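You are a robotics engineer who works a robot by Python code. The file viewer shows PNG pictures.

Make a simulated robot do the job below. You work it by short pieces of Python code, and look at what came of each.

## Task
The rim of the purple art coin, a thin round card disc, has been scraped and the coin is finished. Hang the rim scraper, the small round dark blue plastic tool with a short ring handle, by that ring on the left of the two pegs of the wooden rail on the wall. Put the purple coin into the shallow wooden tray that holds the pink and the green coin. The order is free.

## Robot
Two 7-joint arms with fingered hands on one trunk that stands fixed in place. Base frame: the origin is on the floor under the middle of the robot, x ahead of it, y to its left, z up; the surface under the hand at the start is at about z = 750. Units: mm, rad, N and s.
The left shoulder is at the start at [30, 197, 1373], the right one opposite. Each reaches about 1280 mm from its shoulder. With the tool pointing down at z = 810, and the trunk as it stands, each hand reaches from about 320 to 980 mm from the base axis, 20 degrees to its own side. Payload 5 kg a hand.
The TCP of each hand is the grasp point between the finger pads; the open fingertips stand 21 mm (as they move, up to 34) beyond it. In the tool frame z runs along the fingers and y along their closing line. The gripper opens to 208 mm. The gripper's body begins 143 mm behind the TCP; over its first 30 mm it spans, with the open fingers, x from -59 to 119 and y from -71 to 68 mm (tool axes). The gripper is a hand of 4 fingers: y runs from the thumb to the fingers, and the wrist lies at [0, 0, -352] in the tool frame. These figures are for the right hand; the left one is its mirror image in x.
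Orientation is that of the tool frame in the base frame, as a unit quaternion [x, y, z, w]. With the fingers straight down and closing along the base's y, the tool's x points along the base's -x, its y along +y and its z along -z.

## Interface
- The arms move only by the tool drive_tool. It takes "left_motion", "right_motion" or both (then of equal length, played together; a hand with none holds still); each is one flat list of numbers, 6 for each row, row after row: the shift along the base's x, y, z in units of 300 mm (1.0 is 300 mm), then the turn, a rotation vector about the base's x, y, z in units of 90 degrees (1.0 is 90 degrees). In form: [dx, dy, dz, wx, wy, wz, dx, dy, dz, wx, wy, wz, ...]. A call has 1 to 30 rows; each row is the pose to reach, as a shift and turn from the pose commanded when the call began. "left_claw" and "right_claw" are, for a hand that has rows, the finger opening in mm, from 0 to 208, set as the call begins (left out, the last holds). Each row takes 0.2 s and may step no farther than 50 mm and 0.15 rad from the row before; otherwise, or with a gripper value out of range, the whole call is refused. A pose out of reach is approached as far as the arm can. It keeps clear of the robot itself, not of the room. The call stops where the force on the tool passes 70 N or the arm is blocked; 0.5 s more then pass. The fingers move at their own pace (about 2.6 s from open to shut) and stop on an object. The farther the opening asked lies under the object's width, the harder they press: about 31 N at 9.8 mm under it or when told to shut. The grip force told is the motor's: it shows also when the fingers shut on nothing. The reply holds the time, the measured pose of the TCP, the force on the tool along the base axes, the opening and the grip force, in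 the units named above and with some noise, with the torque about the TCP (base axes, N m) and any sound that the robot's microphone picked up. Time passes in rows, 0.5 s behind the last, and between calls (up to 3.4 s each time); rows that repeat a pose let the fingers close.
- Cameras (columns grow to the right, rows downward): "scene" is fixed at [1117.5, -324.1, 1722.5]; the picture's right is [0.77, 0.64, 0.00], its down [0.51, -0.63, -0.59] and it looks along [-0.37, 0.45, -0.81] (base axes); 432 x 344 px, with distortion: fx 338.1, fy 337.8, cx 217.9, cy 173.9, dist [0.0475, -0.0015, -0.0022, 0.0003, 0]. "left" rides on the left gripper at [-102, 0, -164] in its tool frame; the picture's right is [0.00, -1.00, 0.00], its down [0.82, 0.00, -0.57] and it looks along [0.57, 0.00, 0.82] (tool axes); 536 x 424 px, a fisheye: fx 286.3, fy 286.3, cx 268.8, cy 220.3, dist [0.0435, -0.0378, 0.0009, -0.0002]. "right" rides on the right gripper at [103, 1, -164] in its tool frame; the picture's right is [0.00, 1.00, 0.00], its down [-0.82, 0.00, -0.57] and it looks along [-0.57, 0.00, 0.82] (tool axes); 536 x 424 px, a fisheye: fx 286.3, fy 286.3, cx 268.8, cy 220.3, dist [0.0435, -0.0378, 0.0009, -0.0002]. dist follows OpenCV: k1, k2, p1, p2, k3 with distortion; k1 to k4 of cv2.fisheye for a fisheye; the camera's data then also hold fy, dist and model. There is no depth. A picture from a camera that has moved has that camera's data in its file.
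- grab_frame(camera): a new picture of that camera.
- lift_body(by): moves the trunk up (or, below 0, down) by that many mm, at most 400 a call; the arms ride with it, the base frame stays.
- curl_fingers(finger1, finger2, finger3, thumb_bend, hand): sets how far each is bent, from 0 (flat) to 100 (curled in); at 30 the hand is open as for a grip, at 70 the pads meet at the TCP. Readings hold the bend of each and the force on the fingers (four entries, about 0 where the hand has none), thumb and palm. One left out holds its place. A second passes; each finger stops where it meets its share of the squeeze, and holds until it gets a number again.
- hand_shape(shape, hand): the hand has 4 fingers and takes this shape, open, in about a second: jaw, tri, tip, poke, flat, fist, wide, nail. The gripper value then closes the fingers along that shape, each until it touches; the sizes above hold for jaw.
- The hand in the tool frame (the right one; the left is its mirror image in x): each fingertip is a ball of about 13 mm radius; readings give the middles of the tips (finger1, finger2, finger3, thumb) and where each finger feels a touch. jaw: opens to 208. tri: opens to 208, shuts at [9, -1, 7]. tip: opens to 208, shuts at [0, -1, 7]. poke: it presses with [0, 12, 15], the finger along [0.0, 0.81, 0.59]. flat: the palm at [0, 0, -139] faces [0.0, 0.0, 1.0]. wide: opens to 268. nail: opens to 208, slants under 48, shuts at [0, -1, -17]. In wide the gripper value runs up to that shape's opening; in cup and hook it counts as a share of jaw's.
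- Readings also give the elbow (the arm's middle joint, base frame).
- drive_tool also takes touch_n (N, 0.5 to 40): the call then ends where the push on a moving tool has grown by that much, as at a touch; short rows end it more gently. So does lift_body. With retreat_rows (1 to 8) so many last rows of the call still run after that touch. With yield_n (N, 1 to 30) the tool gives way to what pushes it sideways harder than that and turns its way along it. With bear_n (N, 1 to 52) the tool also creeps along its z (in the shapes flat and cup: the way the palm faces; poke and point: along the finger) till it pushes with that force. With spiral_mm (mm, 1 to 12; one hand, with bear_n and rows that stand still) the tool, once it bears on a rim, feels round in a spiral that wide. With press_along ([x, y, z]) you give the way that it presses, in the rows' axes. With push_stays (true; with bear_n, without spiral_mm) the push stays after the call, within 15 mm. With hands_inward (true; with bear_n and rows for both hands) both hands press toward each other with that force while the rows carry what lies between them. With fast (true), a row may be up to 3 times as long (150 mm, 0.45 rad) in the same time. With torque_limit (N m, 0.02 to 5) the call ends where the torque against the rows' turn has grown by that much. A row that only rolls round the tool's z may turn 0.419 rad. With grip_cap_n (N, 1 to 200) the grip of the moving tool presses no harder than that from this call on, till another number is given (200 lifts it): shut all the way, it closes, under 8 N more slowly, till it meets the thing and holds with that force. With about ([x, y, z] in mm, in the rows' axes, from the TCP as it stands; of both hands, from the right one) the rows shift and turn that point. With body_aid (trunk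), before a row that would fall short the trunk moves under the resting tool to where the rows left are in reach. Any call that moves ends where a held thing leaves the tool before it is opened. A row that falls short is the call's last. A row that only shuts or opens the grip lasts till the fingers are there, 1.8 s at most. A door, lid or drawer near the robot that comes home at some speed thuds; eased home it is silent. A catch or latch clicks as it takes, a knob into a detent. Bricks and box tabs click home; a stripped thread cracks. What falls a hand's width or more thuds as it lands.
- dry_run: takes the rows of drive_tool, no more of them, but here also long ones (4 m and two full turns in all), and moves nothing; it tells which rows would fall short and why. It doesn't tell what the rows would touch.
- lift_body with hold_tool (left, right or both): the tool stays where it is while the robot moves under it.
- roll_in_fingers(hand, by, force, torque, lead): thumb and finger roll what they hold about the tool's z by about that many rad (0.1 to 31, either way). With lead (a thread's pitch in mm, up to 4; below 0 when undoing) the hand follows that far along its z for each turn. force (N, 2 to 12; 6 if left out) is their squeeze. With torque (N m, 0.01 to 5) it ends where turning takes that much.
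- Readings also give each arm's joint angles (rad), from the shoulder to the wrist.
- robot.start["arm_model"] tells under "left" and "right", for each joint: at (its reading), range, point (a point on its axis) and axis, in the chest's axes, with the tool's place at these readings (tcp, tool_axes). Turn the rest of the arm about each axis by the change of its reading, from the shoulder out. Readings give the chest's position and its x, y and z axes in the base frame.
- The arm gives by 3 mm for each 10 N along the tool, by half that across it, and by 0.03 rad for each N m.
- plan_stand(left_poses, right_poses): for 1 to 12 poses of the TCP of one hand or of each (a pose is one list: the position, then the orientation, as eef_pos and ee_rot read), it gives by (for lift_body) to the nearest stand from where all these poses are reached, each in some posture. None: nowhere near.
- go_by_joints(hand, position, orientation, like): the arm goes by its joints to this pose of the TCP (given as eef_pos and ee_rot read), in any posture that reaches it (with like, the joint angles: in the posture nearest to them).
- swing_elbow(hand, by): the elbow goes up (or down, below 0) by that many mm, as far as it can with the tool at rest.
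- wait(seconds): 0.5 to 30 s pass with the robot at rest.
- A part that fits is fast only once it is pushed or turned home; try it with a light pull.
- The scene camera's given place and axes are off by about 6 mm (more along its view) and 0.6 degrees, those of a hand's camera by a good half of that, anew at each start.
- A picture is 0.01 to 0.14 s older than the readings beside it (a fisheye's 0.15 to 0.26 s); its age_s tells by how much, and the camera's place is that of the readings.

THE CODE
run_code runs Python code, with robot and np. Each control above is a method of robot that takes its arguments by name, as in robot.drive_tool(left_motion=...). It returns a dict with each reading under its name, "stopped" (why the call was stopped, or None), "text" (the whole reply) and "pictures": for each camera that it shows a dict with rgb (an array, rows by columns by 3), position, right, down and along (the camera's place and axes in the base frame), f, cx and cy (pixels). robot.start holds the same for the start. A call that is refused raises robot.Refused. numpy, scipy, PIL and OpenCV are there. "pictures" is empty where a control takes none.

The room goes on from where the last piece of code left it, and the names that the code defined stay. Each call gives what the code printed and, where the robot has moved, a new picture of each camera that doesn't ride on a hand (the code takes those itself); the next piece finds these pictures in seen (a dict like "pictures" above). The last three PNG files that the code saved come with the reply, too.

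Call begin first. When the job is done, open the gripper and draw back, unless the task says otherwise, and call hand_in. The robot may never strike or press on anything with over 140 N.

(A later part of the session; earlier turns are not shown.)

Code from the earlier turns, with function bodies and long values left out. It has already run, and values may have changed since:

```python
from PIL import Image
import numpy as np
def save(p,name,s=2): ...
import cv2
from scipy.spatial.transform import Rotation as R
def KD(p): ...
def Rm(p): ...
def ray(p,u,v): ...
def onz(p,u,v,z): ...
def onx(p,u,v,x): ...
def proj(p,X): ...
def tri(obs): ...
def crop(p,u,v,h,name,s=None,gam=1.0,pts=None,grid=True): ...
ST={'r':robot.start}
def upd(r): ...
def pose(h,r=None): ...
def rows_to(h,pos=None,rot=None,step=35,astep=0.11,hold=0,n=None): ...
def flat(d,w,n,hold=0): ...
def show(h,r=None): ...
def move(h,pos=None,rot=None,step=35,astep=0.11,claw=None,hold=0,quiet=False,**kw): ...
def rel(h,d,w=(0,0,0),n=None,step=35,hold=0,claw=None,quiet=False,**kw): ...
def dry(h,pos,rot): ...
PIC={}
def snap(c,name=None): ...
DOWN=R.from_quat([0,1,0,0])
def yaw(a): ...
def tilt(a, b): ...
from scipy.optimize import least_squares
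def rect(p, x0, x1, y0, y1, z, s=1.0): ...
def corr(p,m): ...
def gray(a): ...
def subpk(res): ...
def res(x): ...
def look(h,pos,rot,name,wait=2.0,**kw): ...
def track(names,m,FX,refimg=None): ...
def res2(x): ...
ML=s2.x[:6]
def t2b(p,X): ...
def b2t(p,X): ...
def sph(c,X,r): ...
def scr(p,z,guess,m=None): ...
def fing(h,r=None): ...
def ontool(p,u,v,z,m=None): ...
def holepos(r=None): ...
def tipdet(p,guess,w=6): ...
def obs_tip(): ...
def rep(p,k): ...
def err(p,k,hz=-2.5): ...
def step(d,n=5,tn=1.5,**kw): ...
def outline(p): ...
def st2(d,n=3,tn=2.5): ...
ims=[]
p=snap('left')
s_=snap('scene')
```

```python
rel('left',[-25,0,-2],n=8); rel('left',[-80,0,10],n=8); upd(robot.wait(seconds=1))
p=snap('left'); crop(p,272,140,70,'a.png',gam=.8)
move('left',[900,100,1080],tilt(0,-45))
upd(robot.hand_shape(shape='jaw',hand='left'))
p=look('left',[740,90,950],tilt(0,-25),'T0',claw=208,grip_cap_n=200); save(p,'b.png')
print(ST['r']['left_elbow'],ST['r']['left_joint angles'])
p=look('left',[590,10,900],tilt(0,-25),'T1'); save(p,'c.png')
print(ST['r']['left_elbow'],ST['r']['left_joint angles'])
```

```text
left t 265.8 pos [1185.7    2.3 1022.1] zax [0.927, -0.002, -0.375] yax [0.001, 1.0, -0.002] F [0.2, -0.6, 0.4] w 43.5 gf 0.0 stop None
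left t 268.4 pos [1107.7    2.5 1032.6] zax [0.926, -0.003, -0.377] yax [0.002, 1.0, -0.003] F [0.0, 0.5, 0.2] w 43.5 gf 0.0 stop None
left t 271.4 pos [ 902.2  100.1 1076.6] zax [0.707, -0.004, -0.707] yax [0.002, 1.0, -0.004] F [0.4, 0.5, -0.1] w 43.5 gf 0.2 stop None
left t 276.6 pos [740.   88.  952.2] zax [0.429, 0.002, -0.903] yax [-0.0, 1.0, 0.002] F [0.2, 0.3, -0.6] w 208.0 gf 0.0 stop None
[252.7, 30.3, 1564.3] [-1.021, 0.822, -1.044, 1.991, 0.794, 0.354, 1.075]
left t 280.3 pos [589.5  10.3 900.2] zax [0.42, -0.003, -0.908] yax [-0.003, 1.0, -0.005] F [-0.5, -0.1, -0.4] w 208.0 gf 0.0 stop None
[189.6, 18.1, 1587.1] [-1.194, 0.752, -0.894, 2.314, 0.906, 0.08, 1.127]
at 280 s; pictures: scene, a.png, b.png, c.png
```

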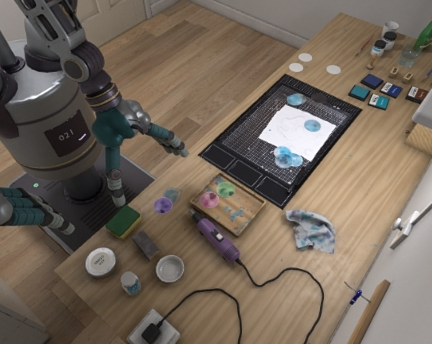

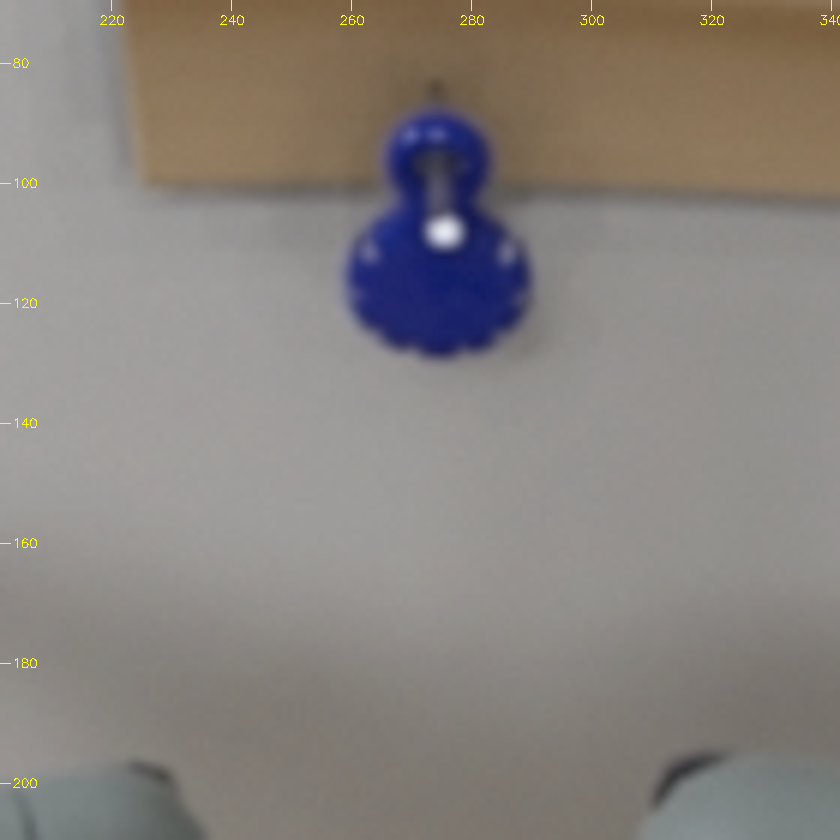

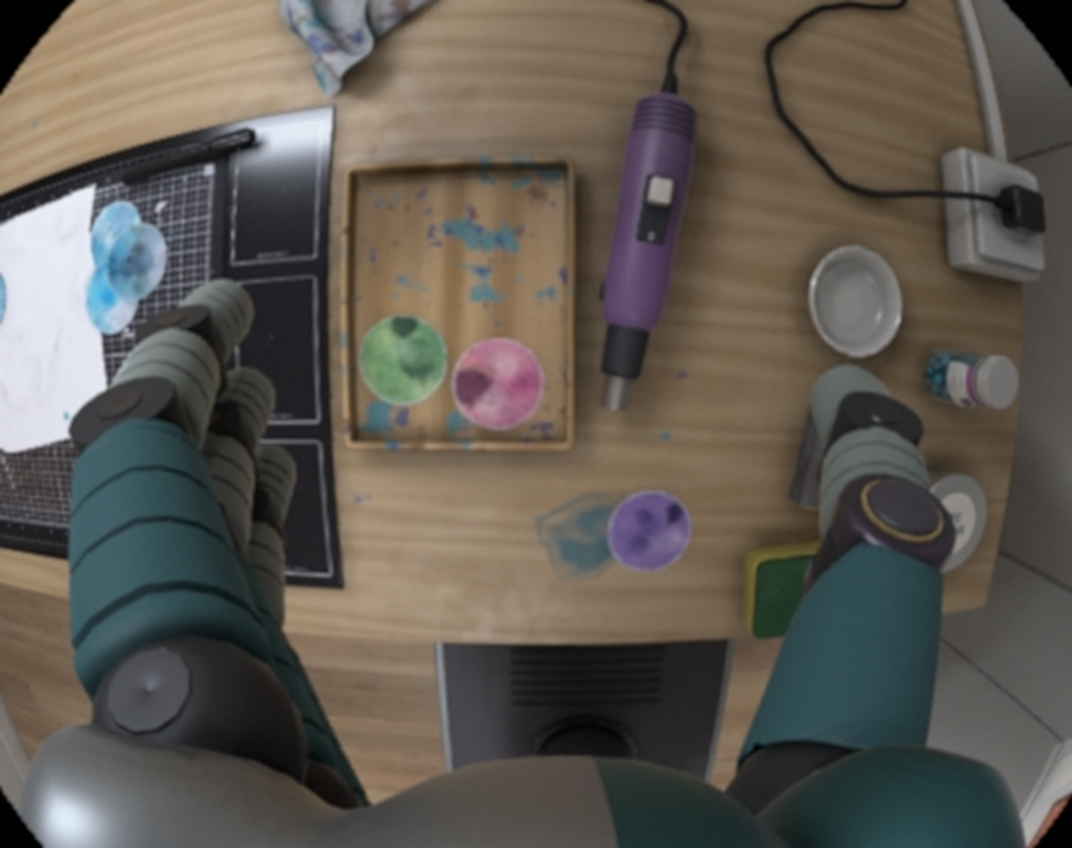

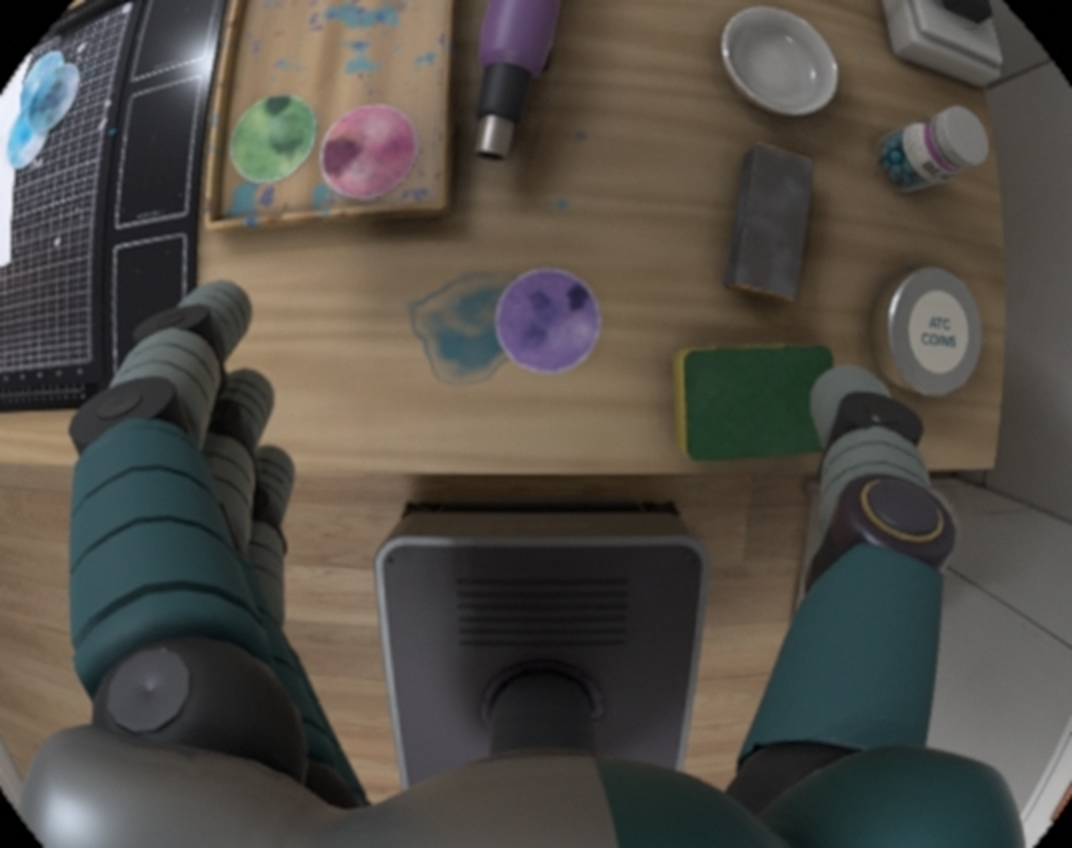

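```python
c0=corr(PIC['T0'],ML); c1=corr(PIC['T1'],ML)
f=lambda u,v:(u/2-.25,v/2-.25)
print('coin',tri([(c0,*f(649.5,530.5)),(c1,*f(548,320))]))
print('pink',tri([(c0,*f(498.5,383.5)),(c1,*f(369,151))]))
print('tray near R',tri([(c0,*f(573,448)),(c1,*f(447,212))]))
print('tray near L',tri([(c0,*f(347,448)),(c1,*f(207,228))]))
print('nozzle',tri([(c0,*f(614,408)),(c1,*f(491,156))]))
print('sponge',tri([(c0,*f(757,636)),(c1,*f(689,459))]))
for u,v in [(300,473),(540,474),(780,473)]: print('edge',onz(c1,*f(u,v),750))
for u,v in [(347,168),(574,160),(573,448),(347,448)]: print('tray',onz(c0,*f(u,v),768))
def gridded(c,x0,x1,y0,y1,z,s_):
    a,_=rect(c,x0,x1,y0,y1,z,s_); a=np.ascontiguousarray(a)
    for k in range((x0//50+1)*50,x1,50): y=int((x1-k)*s_); cv2.line(a,(0,y),(a.shape[1],y),(255,255,0),1); cv2.putText(a,str(k),(2,y-3),0,.45,(255,255,0),1)
    for k in range((y0//50+1)*50,y1,50): x=int((y1-k)*s_); cv2.line(a,(x,0),(x,a.shape[0]),(255,255,0),1); cv2.putText(a,str(k),(x+2,14),0,.45,(255,255,0),1)
    return a
Image.fromarray(gridded(c0,490,960,-230,330,751,2)).save('a.png')
crop(PIC['T1'],274,160,36,'b.png')
```

```text
coin (array([624.53,   1.74, 744.84]), [1.37, 1.37])
pink (array([734.71, 113.43, 747.83]), [1.37, 1.37])
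tray near R (array([689.93,  61.56, 756.37]), [1.03, 1.03])
tray near L (array([691.83, 220.84, 762.12]), [2.06, 2.06])
nozzle (array([719.79,  34.89, 770.23]), [1.28, 1.28])
sponge (array([544.87, -81.71, 775.85]), [0.09, 0.09])
edge [530.41 162.11 750.  ]
edge [530.24   5.49 750.  ]
edge [ 529.07 -153.59  750.  ]
tray [887.85 218.69 768.  ]
tray [887.37  62.82 768.  ]
tray [691.62  63.26 768.  ]
tray [691.73 220.68 768.  ]
at 280 s; pictures: a.png, b.png
```

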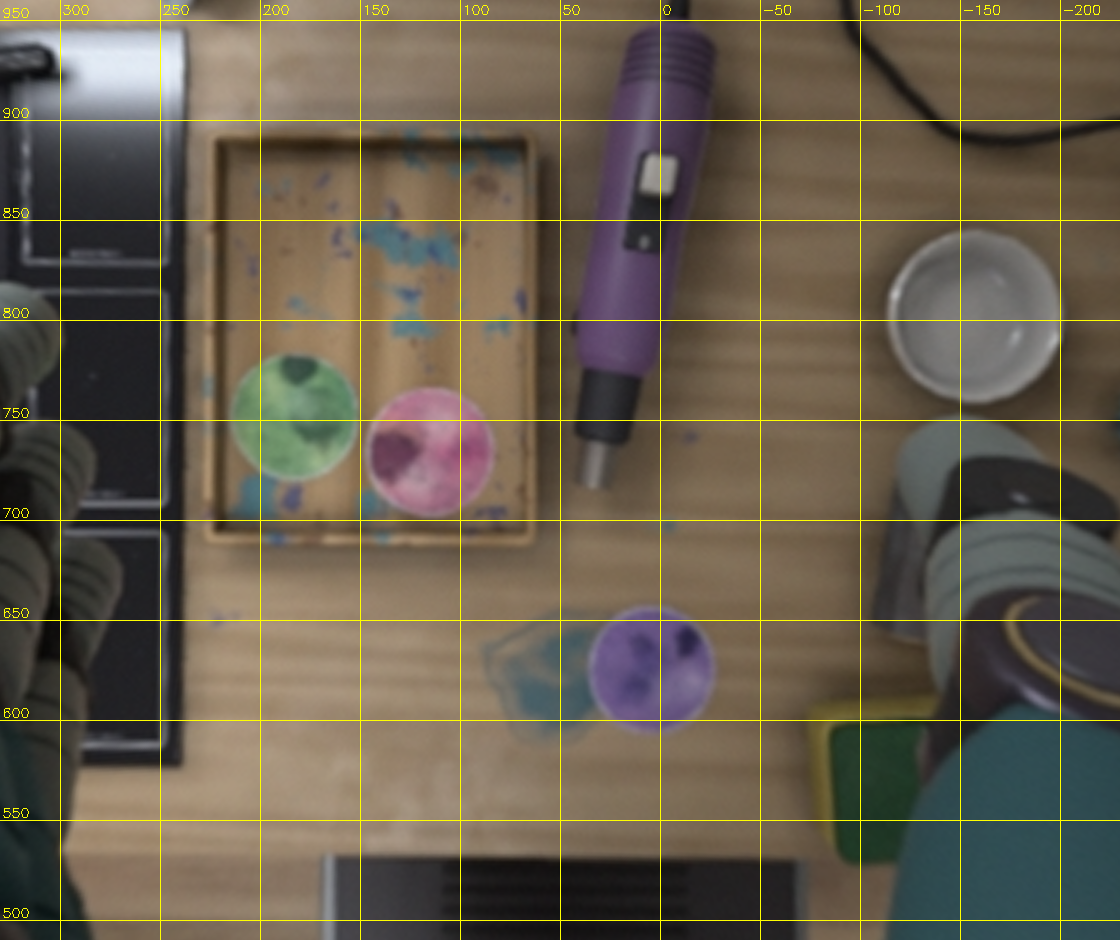

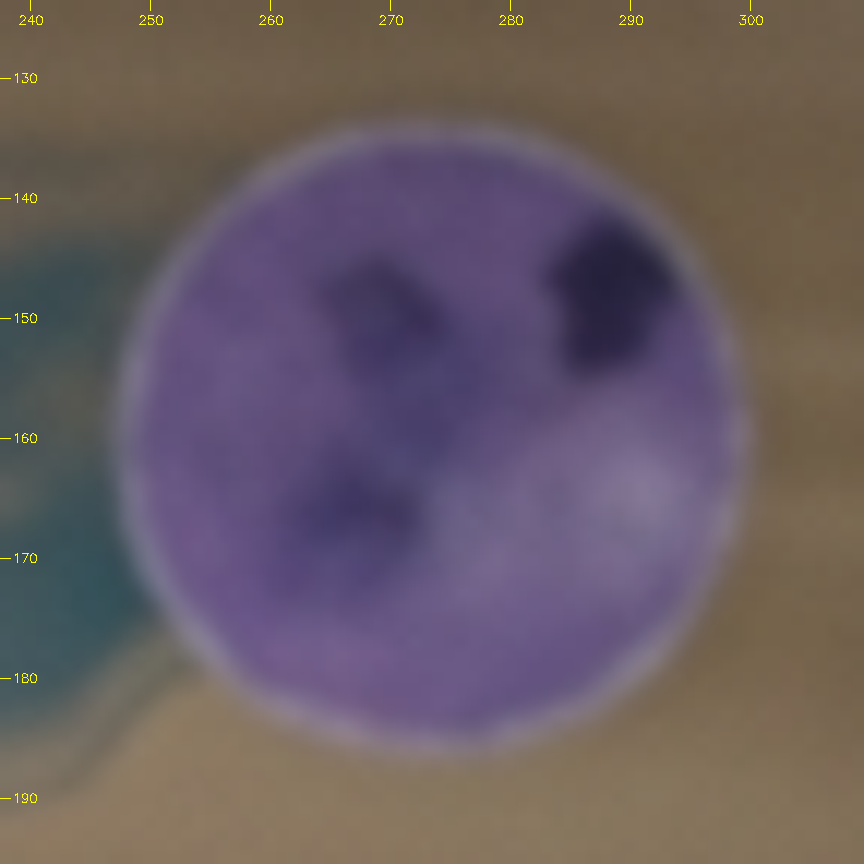

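```python
move('left',[640,120,960],tilt(0,-10))
r=upd(robot.hand_shape(shape='poke',hand='left')); print(r['left_fingertips'],r['left_bend'],r['left_width'])
upd(robot.wait(seconds=1.5)); print(ST['r']['left_fingertips'])
p=snap('left'); save(p,'a.png'); s_=snap('scene'); crop(s_,170,130,70,'b.png')
def side(psi,pitch=0):
    ps,pt=np.radians(psi),np.radians(pitch)
    z=np.array([np.cos(ps)*np.cos(pt),np.sin(ps)*np.cos(pt),-np.sin(pt)]); y=np.array([np.cos(ps)*np.sin(pt),np.sin(ps)*np.sin(pt),np.cos(pt)])
    return R.from_matrix(np.c_[np.cross(y,z),y,z])
for psi in (-20,-35,-50,-65):
    for y0 in (10,90):
        print(psi,y0,robot.plan_stand(left_poses=[[508,y0,751]+side(psi).as_quat().tolist(),[470,y0+40,751]+side(psi).as_quat().tolist(),[508,y0,830]+side(psi).as_quat().tolist()])['text'])
```

```text
left t 281.5 pos [641.8 121.9 960.8] zax [0.165, -0.008, -0.986] yax [0.007, 1.0, -0.007] F [0.3, 0.4, -0.1] w 208.0 gf 0.1 stop None
[[-36.9, 16.3, -51.2], [-0.5, 17.6, -46.1], [37.5, 15.5, -50.9], [0.3, 5.9, 7.7]] [81.0, 79.0, 81.0, 85.0] 0.1
[[-37.0, 18.5, -52.8], [0.0, 17.7, -53.1], [36.3, 18.4, -52.5], [0.3, 0.5, 5.7]]
-20 10 by: 0.0
-20 90 by: 0.0
-35 10 by: 0.0
-35 90 by: 0.0
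-50 10 by: 0.0
-50 90 by: 0.0
-65 10 by: 0.0
-65 90 by: 0.0
at 285 s; pictures: scene, a.png, b.png
```

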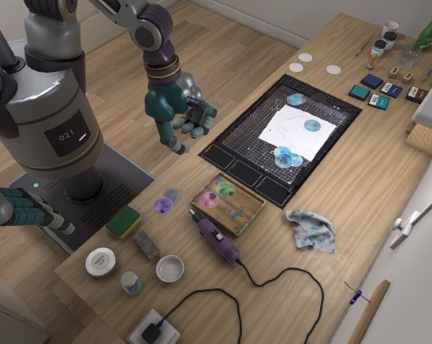

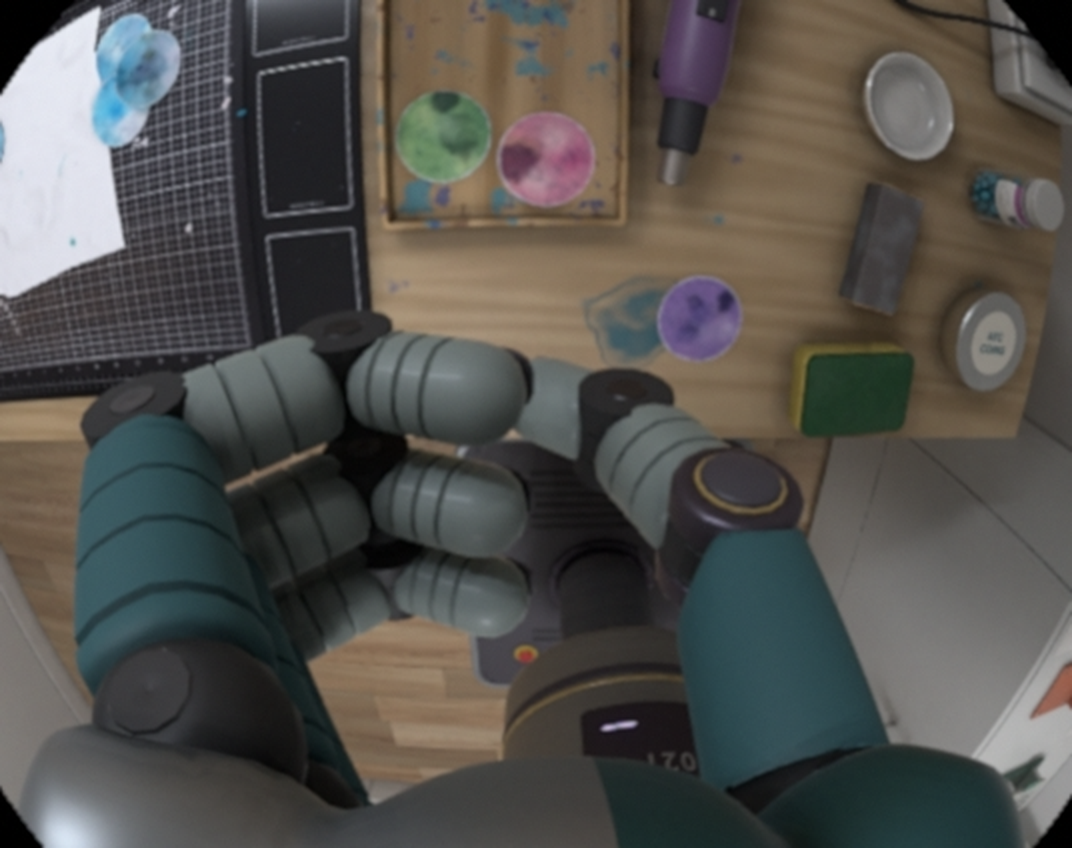

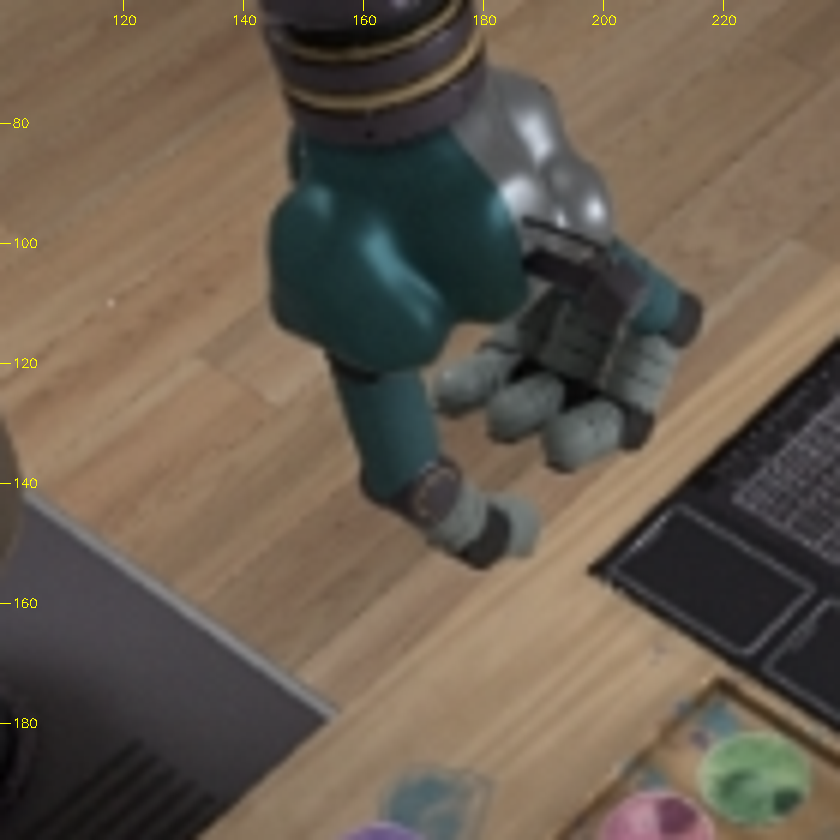

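```python
upd(robot.hand_shape(shape='tip',hand='left')); rel('left',[0,0,0],n=10,claw=208,quiet=True); fing('left')
TH=np.array(ST['r']['left_fingertips'][3]); 
DR=R.from_euler('x',9,degrees=True)*tilt(0,-8)
print(DR.apply(TH),DR.apply([0,117,8]),DR.apply([37,164,-20]))
def thumbpos(r=None):
    r=r or ST['r']; p_,Q=pose('left',r); return p_+Q.apply(r['left_fingertips'][3])
tg=np.array([634,3.5,750+15+45])-DR.apply(TH)
p=look('left',tg,DR,'D0',step=25); print('thumb',thumbpos()); save(p,'a.png')
print(ST['r']['left_elbow'],ST['r']['left_joint angles'])
def coin(p,guess,z=751.,s_=3.,name=None,m=None):
    c=corr(p,ML if m is None else m) if p['model']=='fisheye' else p
    x0,y0=guess[0]-60,guess[1]-60
    a,_=rect(c,x0,x0+120,y0,y0+120,z,s_); f_=a.astype(float)
    k=(f_[...,2]-f_[...,1])/(f_.sum(2)+30)*3; k2=(f_[...,0]-f_[...,1])/(f_.sum(2)+30)*3
    mk=((k>0.07)&(k2>-0.02)).astype(np.uint8); mk=cv2.morphologyEx(mk,cv2.MORPH_OPEN,np.ones((5,5)))
    cs,_=cv2.findContours(mk,cv2.RETR_EXTERNAL,cv2.CHAIN_APPROX_NONE); ct=max(cs,key=cv2.contourArea)[:,0]
    hull=cv2.convexHull(ct)[:,0]; xy=np.c_[x0+120-hull[:,1]/s_,y0+120-hull[:,0]/s_]
    f=least_squares(lambda x:np.r_[np.hypot(*(xy-x[:2]).T)-x[2],(x[2]-30.8)*1.0],np.r_[xy.mean(0),31],loss='cauchy',f_scale=.7)
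    a=np.ascontiguousarray(a); cv2.circle(a,(int((y0+120-f.x[1])*s_),int((x0+120-f.x[0])*s_)),int(f.x[2]*s_),(255,0,0),1)
    for kx in range((int(x0)//20+1)*20,int(x0)+120,20): yy=int((x0+120-kx)*s_); cv2.line(a,(0,yy),(14,yy),(255,255,0),1); cv2.putText(a,str(kx),(16,yy+4),0,.4,(255,255,0),1)
    if name: Image.fromarray(a).resize((720,720)).save(name)
    return f.x,a
print(coin(p,[625,3],name='b.png')[0], coin(PIC['T1'],[625,3])[0], coin(PIC['T0'],[625,3])[0])
```

```text
ff [0.0, 0.0, 0.0, 0.0, 0.0, 0.0] tips [[-36.3, 163.6, -19.0], [0.6, 116.7, 8.2], [37.3, 164.1, -20.1], [-0.9, -120.4, 6.1]] touch None mean [-0.15, -0.15, 0.15]
[   1.74 -117.99  -24.68] [  1.11 116.8   10.48] [-39.42 159.69  40.13]
left t 291.3 pos [628.2 122.5 833.8] zax [0.14, 0.156, -0.978] yax [0.001, 0.987, 0.158] F [0.3, -0.6, -0.6] w 208.0 gf 0.1 stop None
thumb [629.84   4.55 808.94]
[282.9, -52.3, 1496.1] [-1.023, 1.056, -1.063, 2.03, 0.731, 0.522, 1.168]
[625.64   4.99  31.32] [624.77   1.22  31.44] [625.34   4.73  31.67]
at 291 s; pictures: scene, a.png, b.png
```

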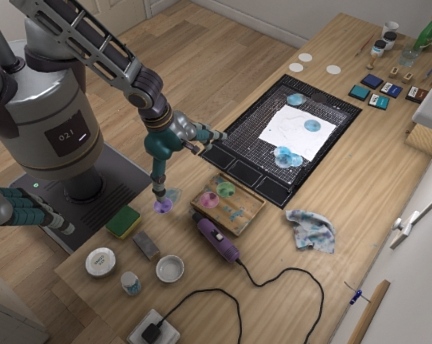

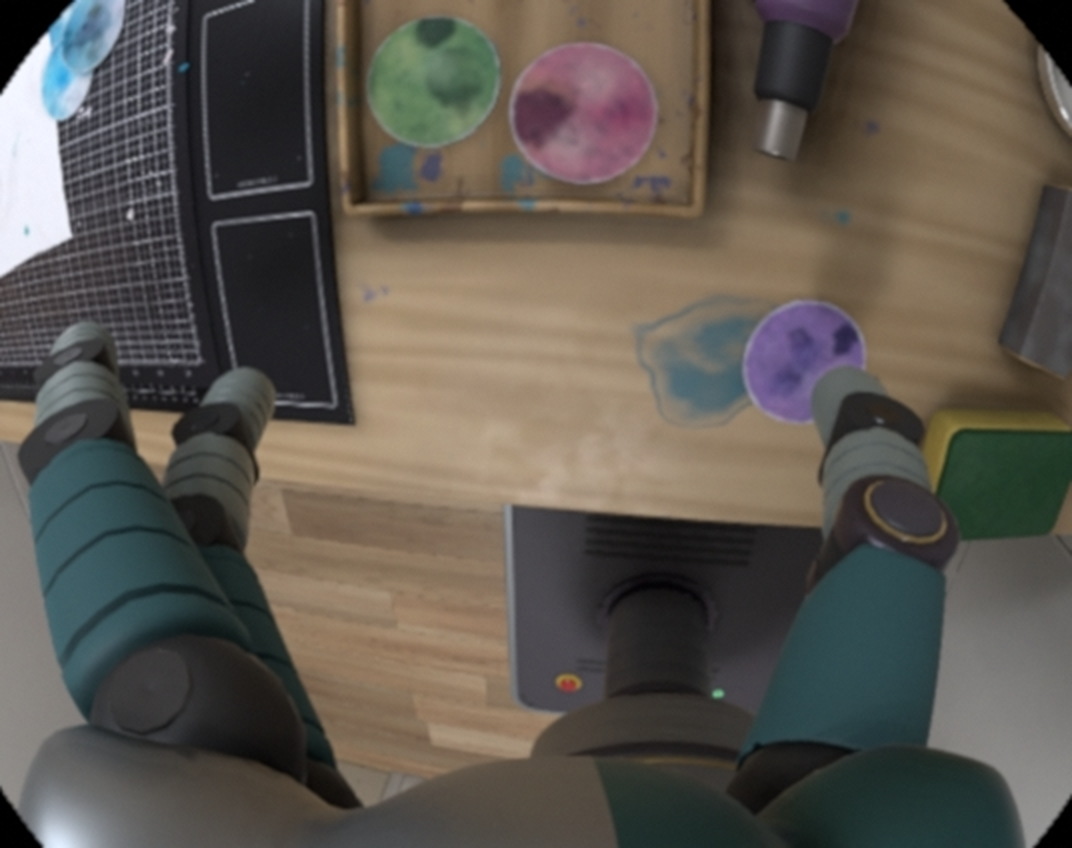

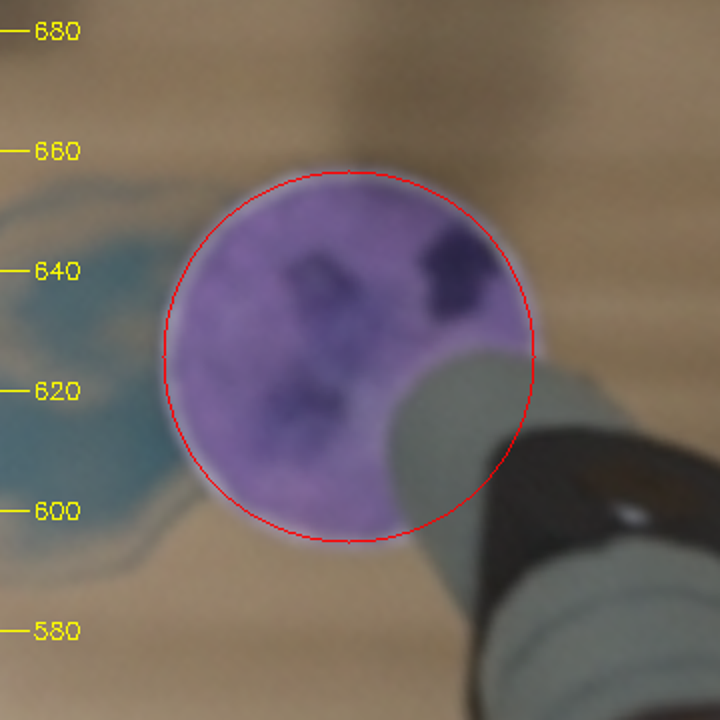

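```python
rel('left',[2,0,-28],n=6); upd(robot.wait(seconds=.8)); print(thumbpos(),coin(snap('left'),[625,3])[0])
r=rel('left',[0,0,-24],n=20,touch_n=2.5); fing('left'); print(thumbpos())
upd(robot.wait(seconds=1)); fing('left'); print(thumbpos())
p=snap('left'); print(coin(p,[625,3],name='b.png')[0]); s_=snap('scene'); crop(s_,160,200,35,'a.png')
```

```text
left t 292.8 pos [632.8 119.6 805.7] zax [0.14, 0.156, -0.978] yax [0.003, 0.987, 0.158] F [-0.1, 0.1, -0.3] w 208.0 gf 0.0 stop None
[634.34   1.75 781.24] [625.94   5.23  31.39]
left t 297.0 pos [633.7 121.8 791.6] zax [0.14, 0.154, -0.978] yax [0.001, 0.988, 0.156] F [-0.5, -0.2, 0.4] w 208.0 gf 0.1 stop stopped in row 15 (left hand): the force on the tool changed by as much as was asked; the commanded pose now lies on the row's line, as far along as the tool got
ff [0.0, 0.1, 0.0, 0.0, 0.1, 0.1] tips [[-36.3, 163.6, -19.0], [0.6, 116.7, 8.2], [37.3, 164.1, -20.1], [-0.9, -120.4, 6.1]] touch None mean None
[635.33   3.8  766.97]
ff [0.0, 0.0, 0.0, 0.0, 0.1, 0.0] tips [[-36.3, 163.6, -19.0], [0.6, 116.7, 8.2], [37.3, 164.1, -20.1], [-0.9, -120.4, 6.1]] touch None mean [-0.06, 0.17, 0.03]
[635.33   3.8  766.97]
[625.82   4.68  31.41]
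at 298 s; pictures: scene, b.png, a.png
```

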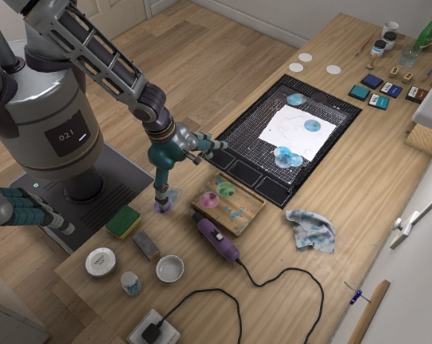

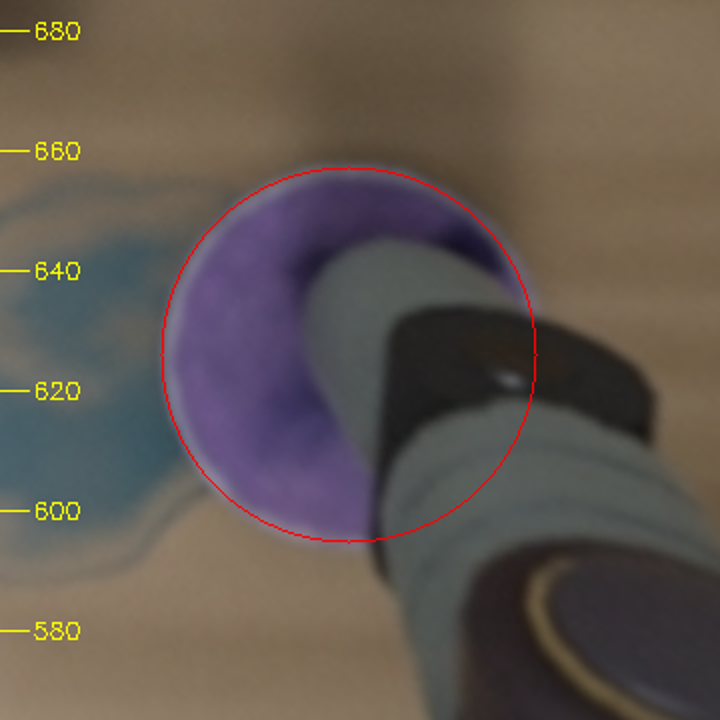

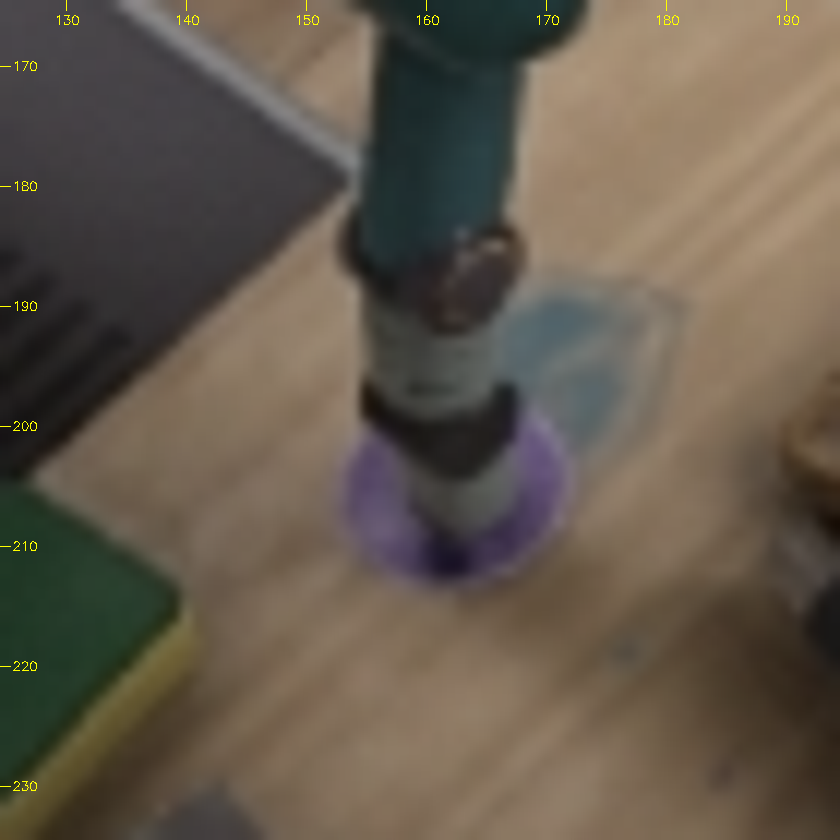

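```python
r=rel('left',[0,0,0],n=5,bear_n=3,press_along=[0,0,-1]); fing('left'); print(thumbpos())
r=rel('left',[-25,7,0],n=12,bear_n=3,press_along=[0,0,-1],push_stays=True); fing('left'); print(thumbpos())
upd(robot.wait(seconds=1)); fing('left'); print(thumbpos())
p=snap('left'); print(coin(p,[605,10],name='b.png')[0]); s_=snap('scene'); crop(s_,160,200,35,'a.png')
```

```text
left t 299.4 pos [632.9 120.2 790. ] zax [0.142, 0.146, -0.979] yax [-0.001, 0.989, 0.148] F [0.5, 0.0, 2.1] w 207.7 gf 0.0 stop None
ff [0.0, 0.0, 0.1, 0.1, 1.9, 0.1] tips [[-36.3, 163.6, -19.0], [0.6, 116.7, 8.2], [37.3, 164.1, -20.1], [-0.9, -120.4, 6.1]] touch [None, None, None, [9.1, -132.8, 18.4]] mean [0.09, 0.71, 1.91]
[634.72   2.   766.35]
left t 302.3 pos [608.2 126.9 790.5] zax [0.144, 0.145, -0.979] yax [-0.003, 0.989, 0.146] F [1.0, 0.0, 3.0] w 207.6 gf 0.0 stop None
ff [0.0, 0.0, 0.0, 0.0, 3.1, 0.0] tips [[-36.3, 163.6, -19.0], [0.6, 116.7, 8.2], [37.3, 164.1, -20.1], [0.3, -119.2, 6.3]] touch [None, None, None, [9.7, -132.6, 18.4]] mean None
[609.11   9.89 766.91]
ff [0.0, 0.0, 0.0, 0.0, 3.0, 0.0] tips [[-36.3, 163.6, -19.0], [0.6, 116.7, 8.2], [37.3, 164.1, -20.1], [0.3, -119.2, 6.3]] touch [None, None, None, [9.4, -133.0, 17.9]] mean [0.59, -0.43, 2.88]
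[608.58   9.89 766.61]
[622.17   4.43  31.46]
at 303 s; pictures: scene, b.png, a.png
```

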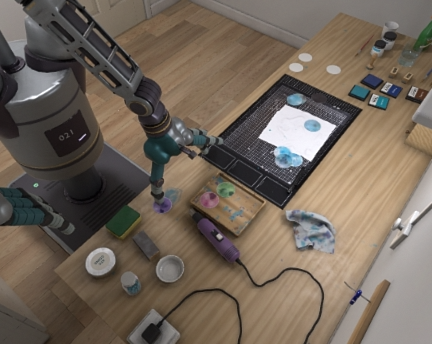

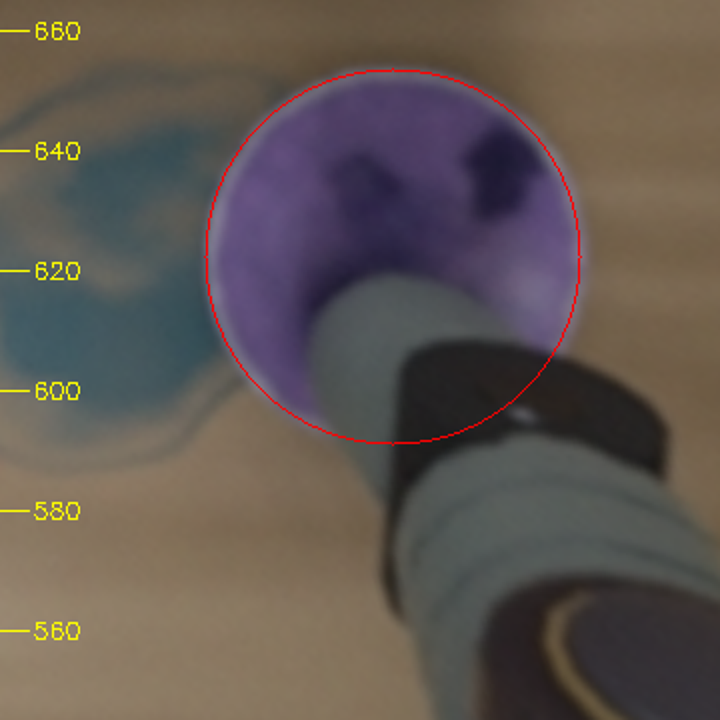

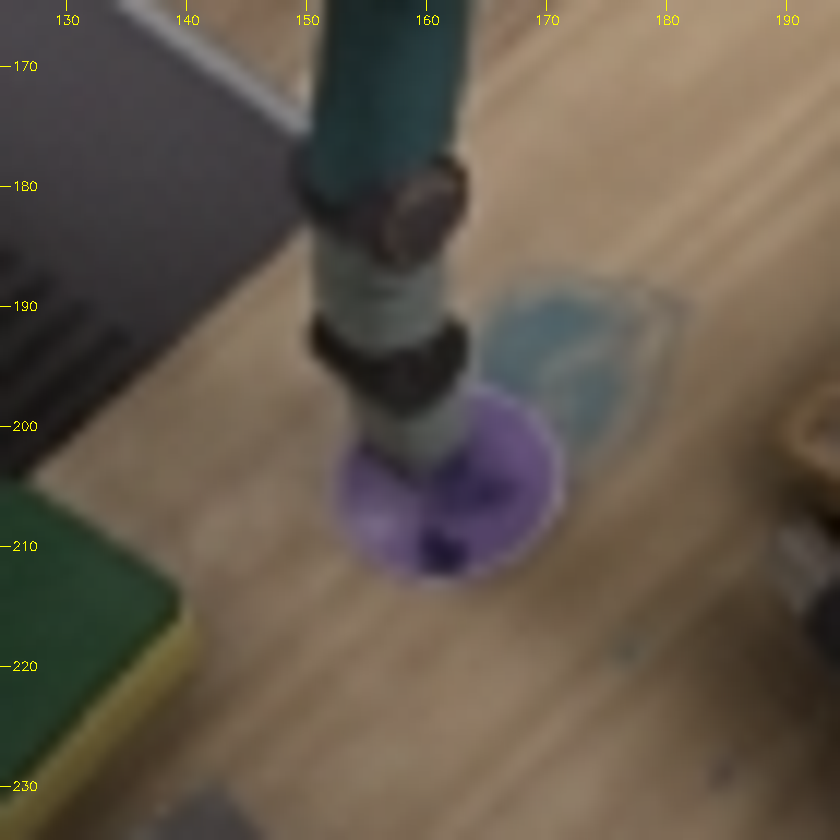

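```python
rel('left',[0,0,30],n=5)
r=upd(robot.curl_fingers(finger1=0,finger2=0,finger3=0,thumb_bend=22,hand='left')); upd(robot.wait(seconds=1)); fing('left'); print(ST['r']['left_bend'])
TH=np.array(ST['r']['left_fingertips'][3]); DR=DOWN
print([DR.apply(t).round(1).tolist() for t in ST['r']['left_fingertips']])
tg=np.array([631,3.5,750+15+22])-DR.apply(TH)
move('left',tg+[0,0,15],DR,step=10,astep=.04); upd(robot.wait(seconds=1))
p=look('left',tg,DR,'D1',step=10); print('thumb',thumbpos()); save(p,'a.png'); print(coin(p,[622,4])[0])
s_=snap('scene'); crop(s_,180,180,60,'b.png')
```

```text
left t 304.9 pos [608.  127.5 819.1] zax [0.142, 0.156, -0.977] yax [-0.001, 0.987, 0.158] F [0.2, 0.3, 0.0] w 207.8 gf 0.0 stop None
ff [0.1, 0.0, 0.0, 0.1, 0.0, 0.1] tips [[-36.3, 163.6, -19.0], [-0.1, 163.4, -20.8], [37.7, 171.3, -25.6], [0.3, -132.4, -1.5]] touch None mean [0.04, -0.01, -0.19]
[0.0, 0.0, 0.0, 17.0]
[[36.3, 163.6, 19.0], [0.1, 163.4, 20.8], [-37.7, 171.3, 25.6], [-0.3, -132.4, 1.5]]
left t 308.7 pos [631.1 136.8 801.5] zax [-0.002, 0.002, -1.0] yax [-0.002, 1.0, 0.002] F [0.9, 0.0, 0.4] w 284.3 gf 0.1 stop None
left t 312.5 pos [631.8 134.  784.5] zax [0.002, 0.0, -1.0] yax [-0.002, 1.0, -0.0] F [0.1, 0.3, -0.6] w 284.3 gf 0.1 stop None
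thumb [631.76   1.6  786.  ]
[623.39   4.47  31.53]
at 312 s; pictures: scene, a.png, b.png
```

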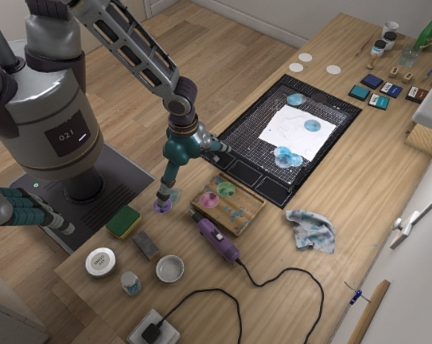

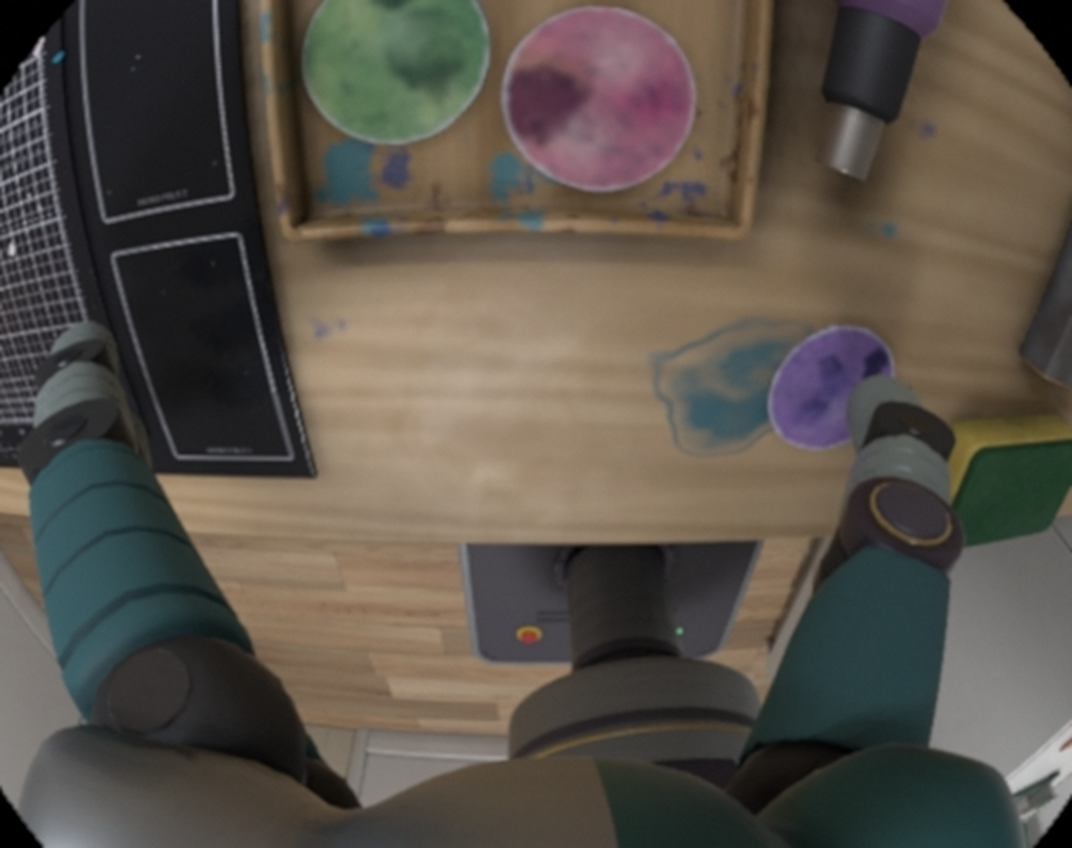

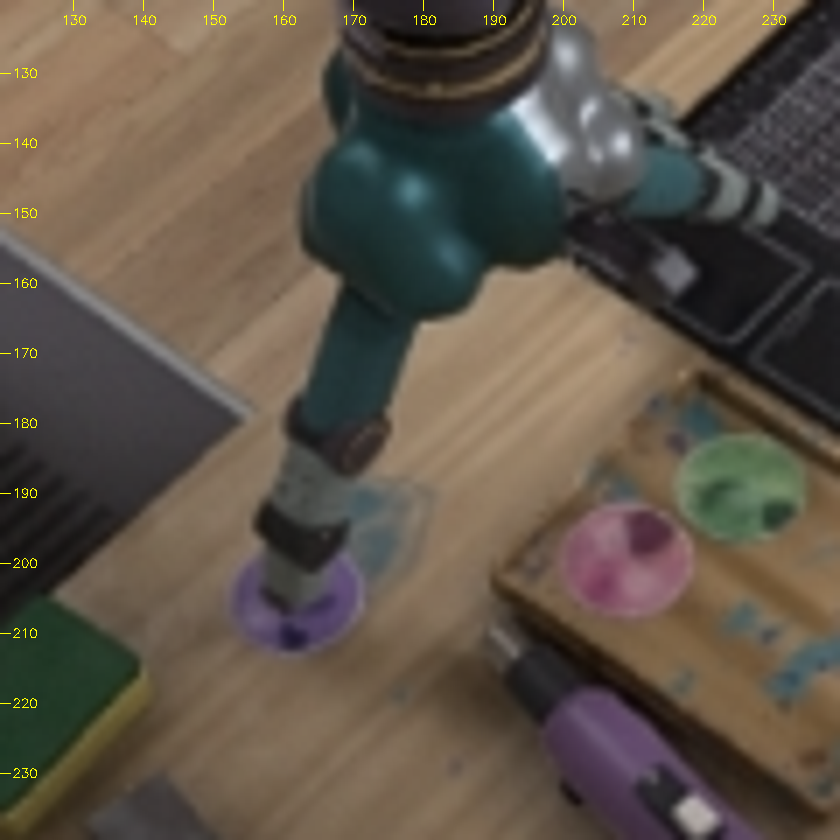

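```python
rel('left',[0,2,-12],n=4,quiet=True)
r=rel('left',[0,0,-14],n=14,touch_n=2.5); fing('left'); print(thumbpos())
r=rel('left',[0,0,0],n=5,bear_n=3,press_along=[0,0,-1]); fing('left'); print(thumbpos())
r=rel('left',[-15,4,0],n=8,bear_n=3,press_along=[0,0,-1],push_stays=True); fing('left'); print(thumbpos())
upd(robot.wait(seconds=1)); fing('left'); print(thumbpos())
p=snap('left'); print(coin(p,[610,8],name='b.png')[0]); s_=snap('scene'); crop(s_,160,200,35,'a.png')
```

```text
left t 316.8 pos [631.9 136.1 763.1] zax [0.0, -0.01, -1.0] yax [-0.002, 1.0, -0.01] F [-0.4, -0.2, 0.5] w 287.4 gf 0.3 stop stopped in row 13 (left hand): the force on the tool changed by as much as was asked; the commanded pose now lies on the row's line, as far along as the tool got
ff [0.0, 0.0, 0.1, 0.0, 0.6, 0.1] tips [[-36.3, 163.6, -19.0], [-0.1, 163.4, -20.8], [37.7, 171.3, -25.6], [0.1, -137.0, -2.7]] touch [None, None, None, [-0.8, -135.5, 11.6]] mean None
[632.07  -0.87 767.17]
left t 318.0 pos [631.7 135.7 759.9] zax [-0.0, -0.012, -1.0] yax [0.002, 1.0, -0.012] F [-0.6, -0.6, 1.3] w 289.2 gf 1.0 stop None
ff [0.0, 0.0, 0.1, 0.0, 1.6, 0.0] tips [[-36.3, 163.6, -19.0], [-0.1, 163.4, -20.8], [37.7, 171.3, -25.6], [0.3, -138.1, -4.9]] touch [None, None, None, [-0.6, -137.3, 9.3]] mean [-0.19, -0.05, 1.05]
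[631.12  -2.33 766.46]
left t 320.1 pos [617.1 141.4 757.8] zax [0.002, -0.012, -1.0] yax [0.002, 1.0, -0.012] F [1.3, -0.2, 2.5] w 290.3 gf 1.4 stop None
ff [0.1, 0.0, 0.0, 0.0, 2.4, 0.0] tips [[-36.3, 163.6, -19.0], [-0.1, 163.4, -20.8], [37.7, 171.3, -25.6], [-0.3, -139.0, -6.1]] touch [None, None, None, [0.0, -139.3, 8.6]] mean None
[617.11   2.48 765.57]
ff [0.0, 0.0, 0.1, 0.0, 2.7, 0.1] tips [[-36.3, 163.6, -19.0], [-0.1, 163.4, -20.8], [37.7, 171.3, -25.6], [-0.3, -139.0, -6.1]] touch [None, None, None, [0.2, -138.9, 7.2]] mean [0.55, 0.1, 3.01]
[617.29   2.48 765.47]
[608.69   1.58  31.44]
at 321 s; pictures: scene, b.png, a.png
```

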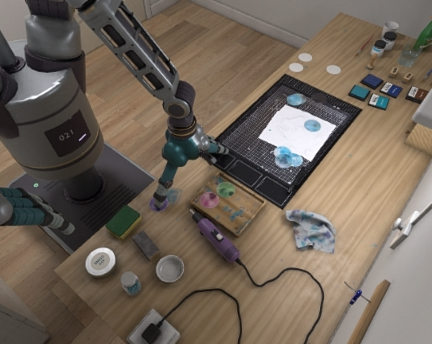

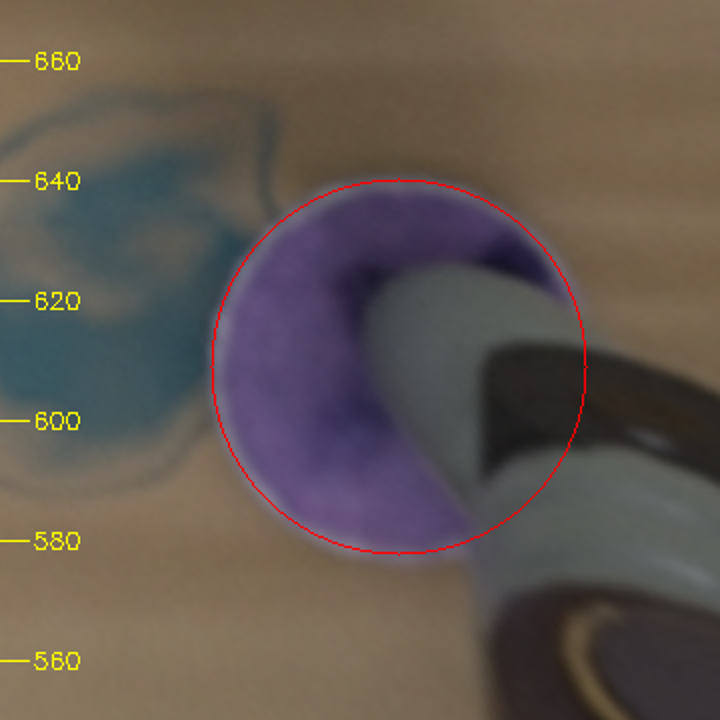

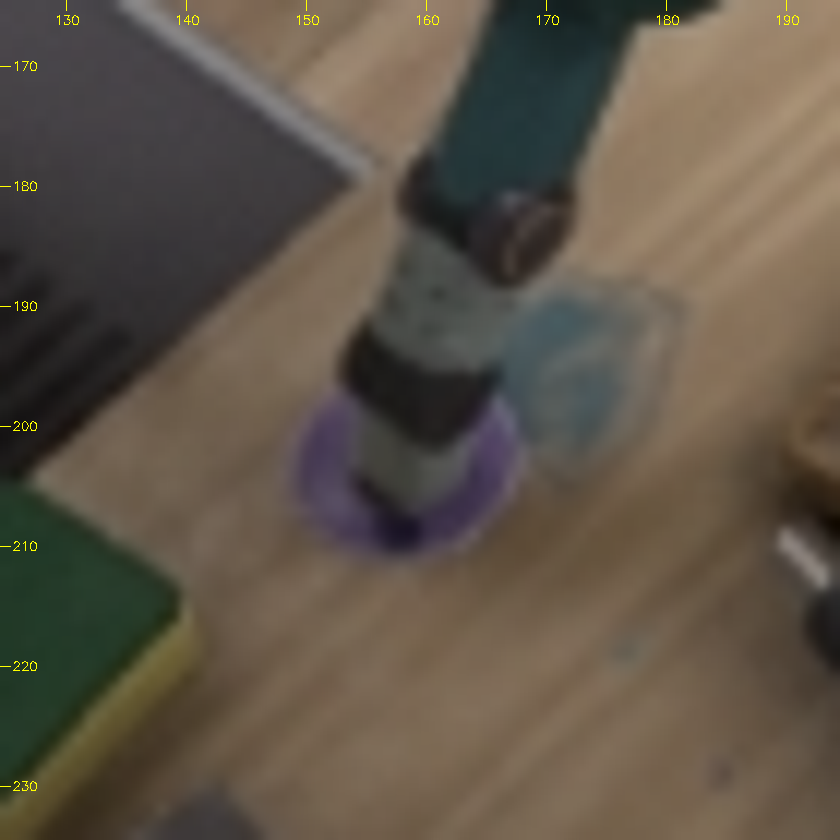

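```python
r=rel('left',[-48,18,0],n=20,bear_n=2.2,press_along=[0,0,-1],push_stays=True); fing('left'); print(thumbpos())
upd(robot.wait(seconds=1)); fing('left'); print(thumbpos())
p=snap('left'); print(coin(p,[560,20],name='b.png')[0]); s_=snap('scene'); crop(s_,155,190,35,'a.png'); save(p,'c.png')
```

```text
left t 325.4 pos [568.  157.  757.1] zax [0.002, -0.01, -1.0] yax [0.002, 1.0, -0.01] F [0.7, 0.0, 2.1] w 290.5 gf 0.8 stop None
ff [0.0, 0.1, 0.0, 0.0, 2.0, 0.0] tips [[-36.3, 163.6, -19.0], [-0.1, 163.4, -20.8], [37.7, 171.3, -25.6], [-0.3, -139.0, -6.1]] touch [None, None, None, [0.6, -139.0, 8.0]] mean None
[568.01  18.07 764.59]
ff [0.1, 0.1, 0.0, 0.1, 2.2, 0.0] tips [[-36.3, 163.6, -19.0], [-0.1, 163.4, -20.8], [37.7, 171.3, -25.6], [-0.3, -139.0, -6.1]] touch [None, None, None, [-0.2, -138.9, 8.4]] mean [0.35, -0.24, 2.09]
[568.11  18.17 764.59]
[563.6   18.64  31.39]
at 326 s; pictures: scene, b.png, a.png, c.png
```

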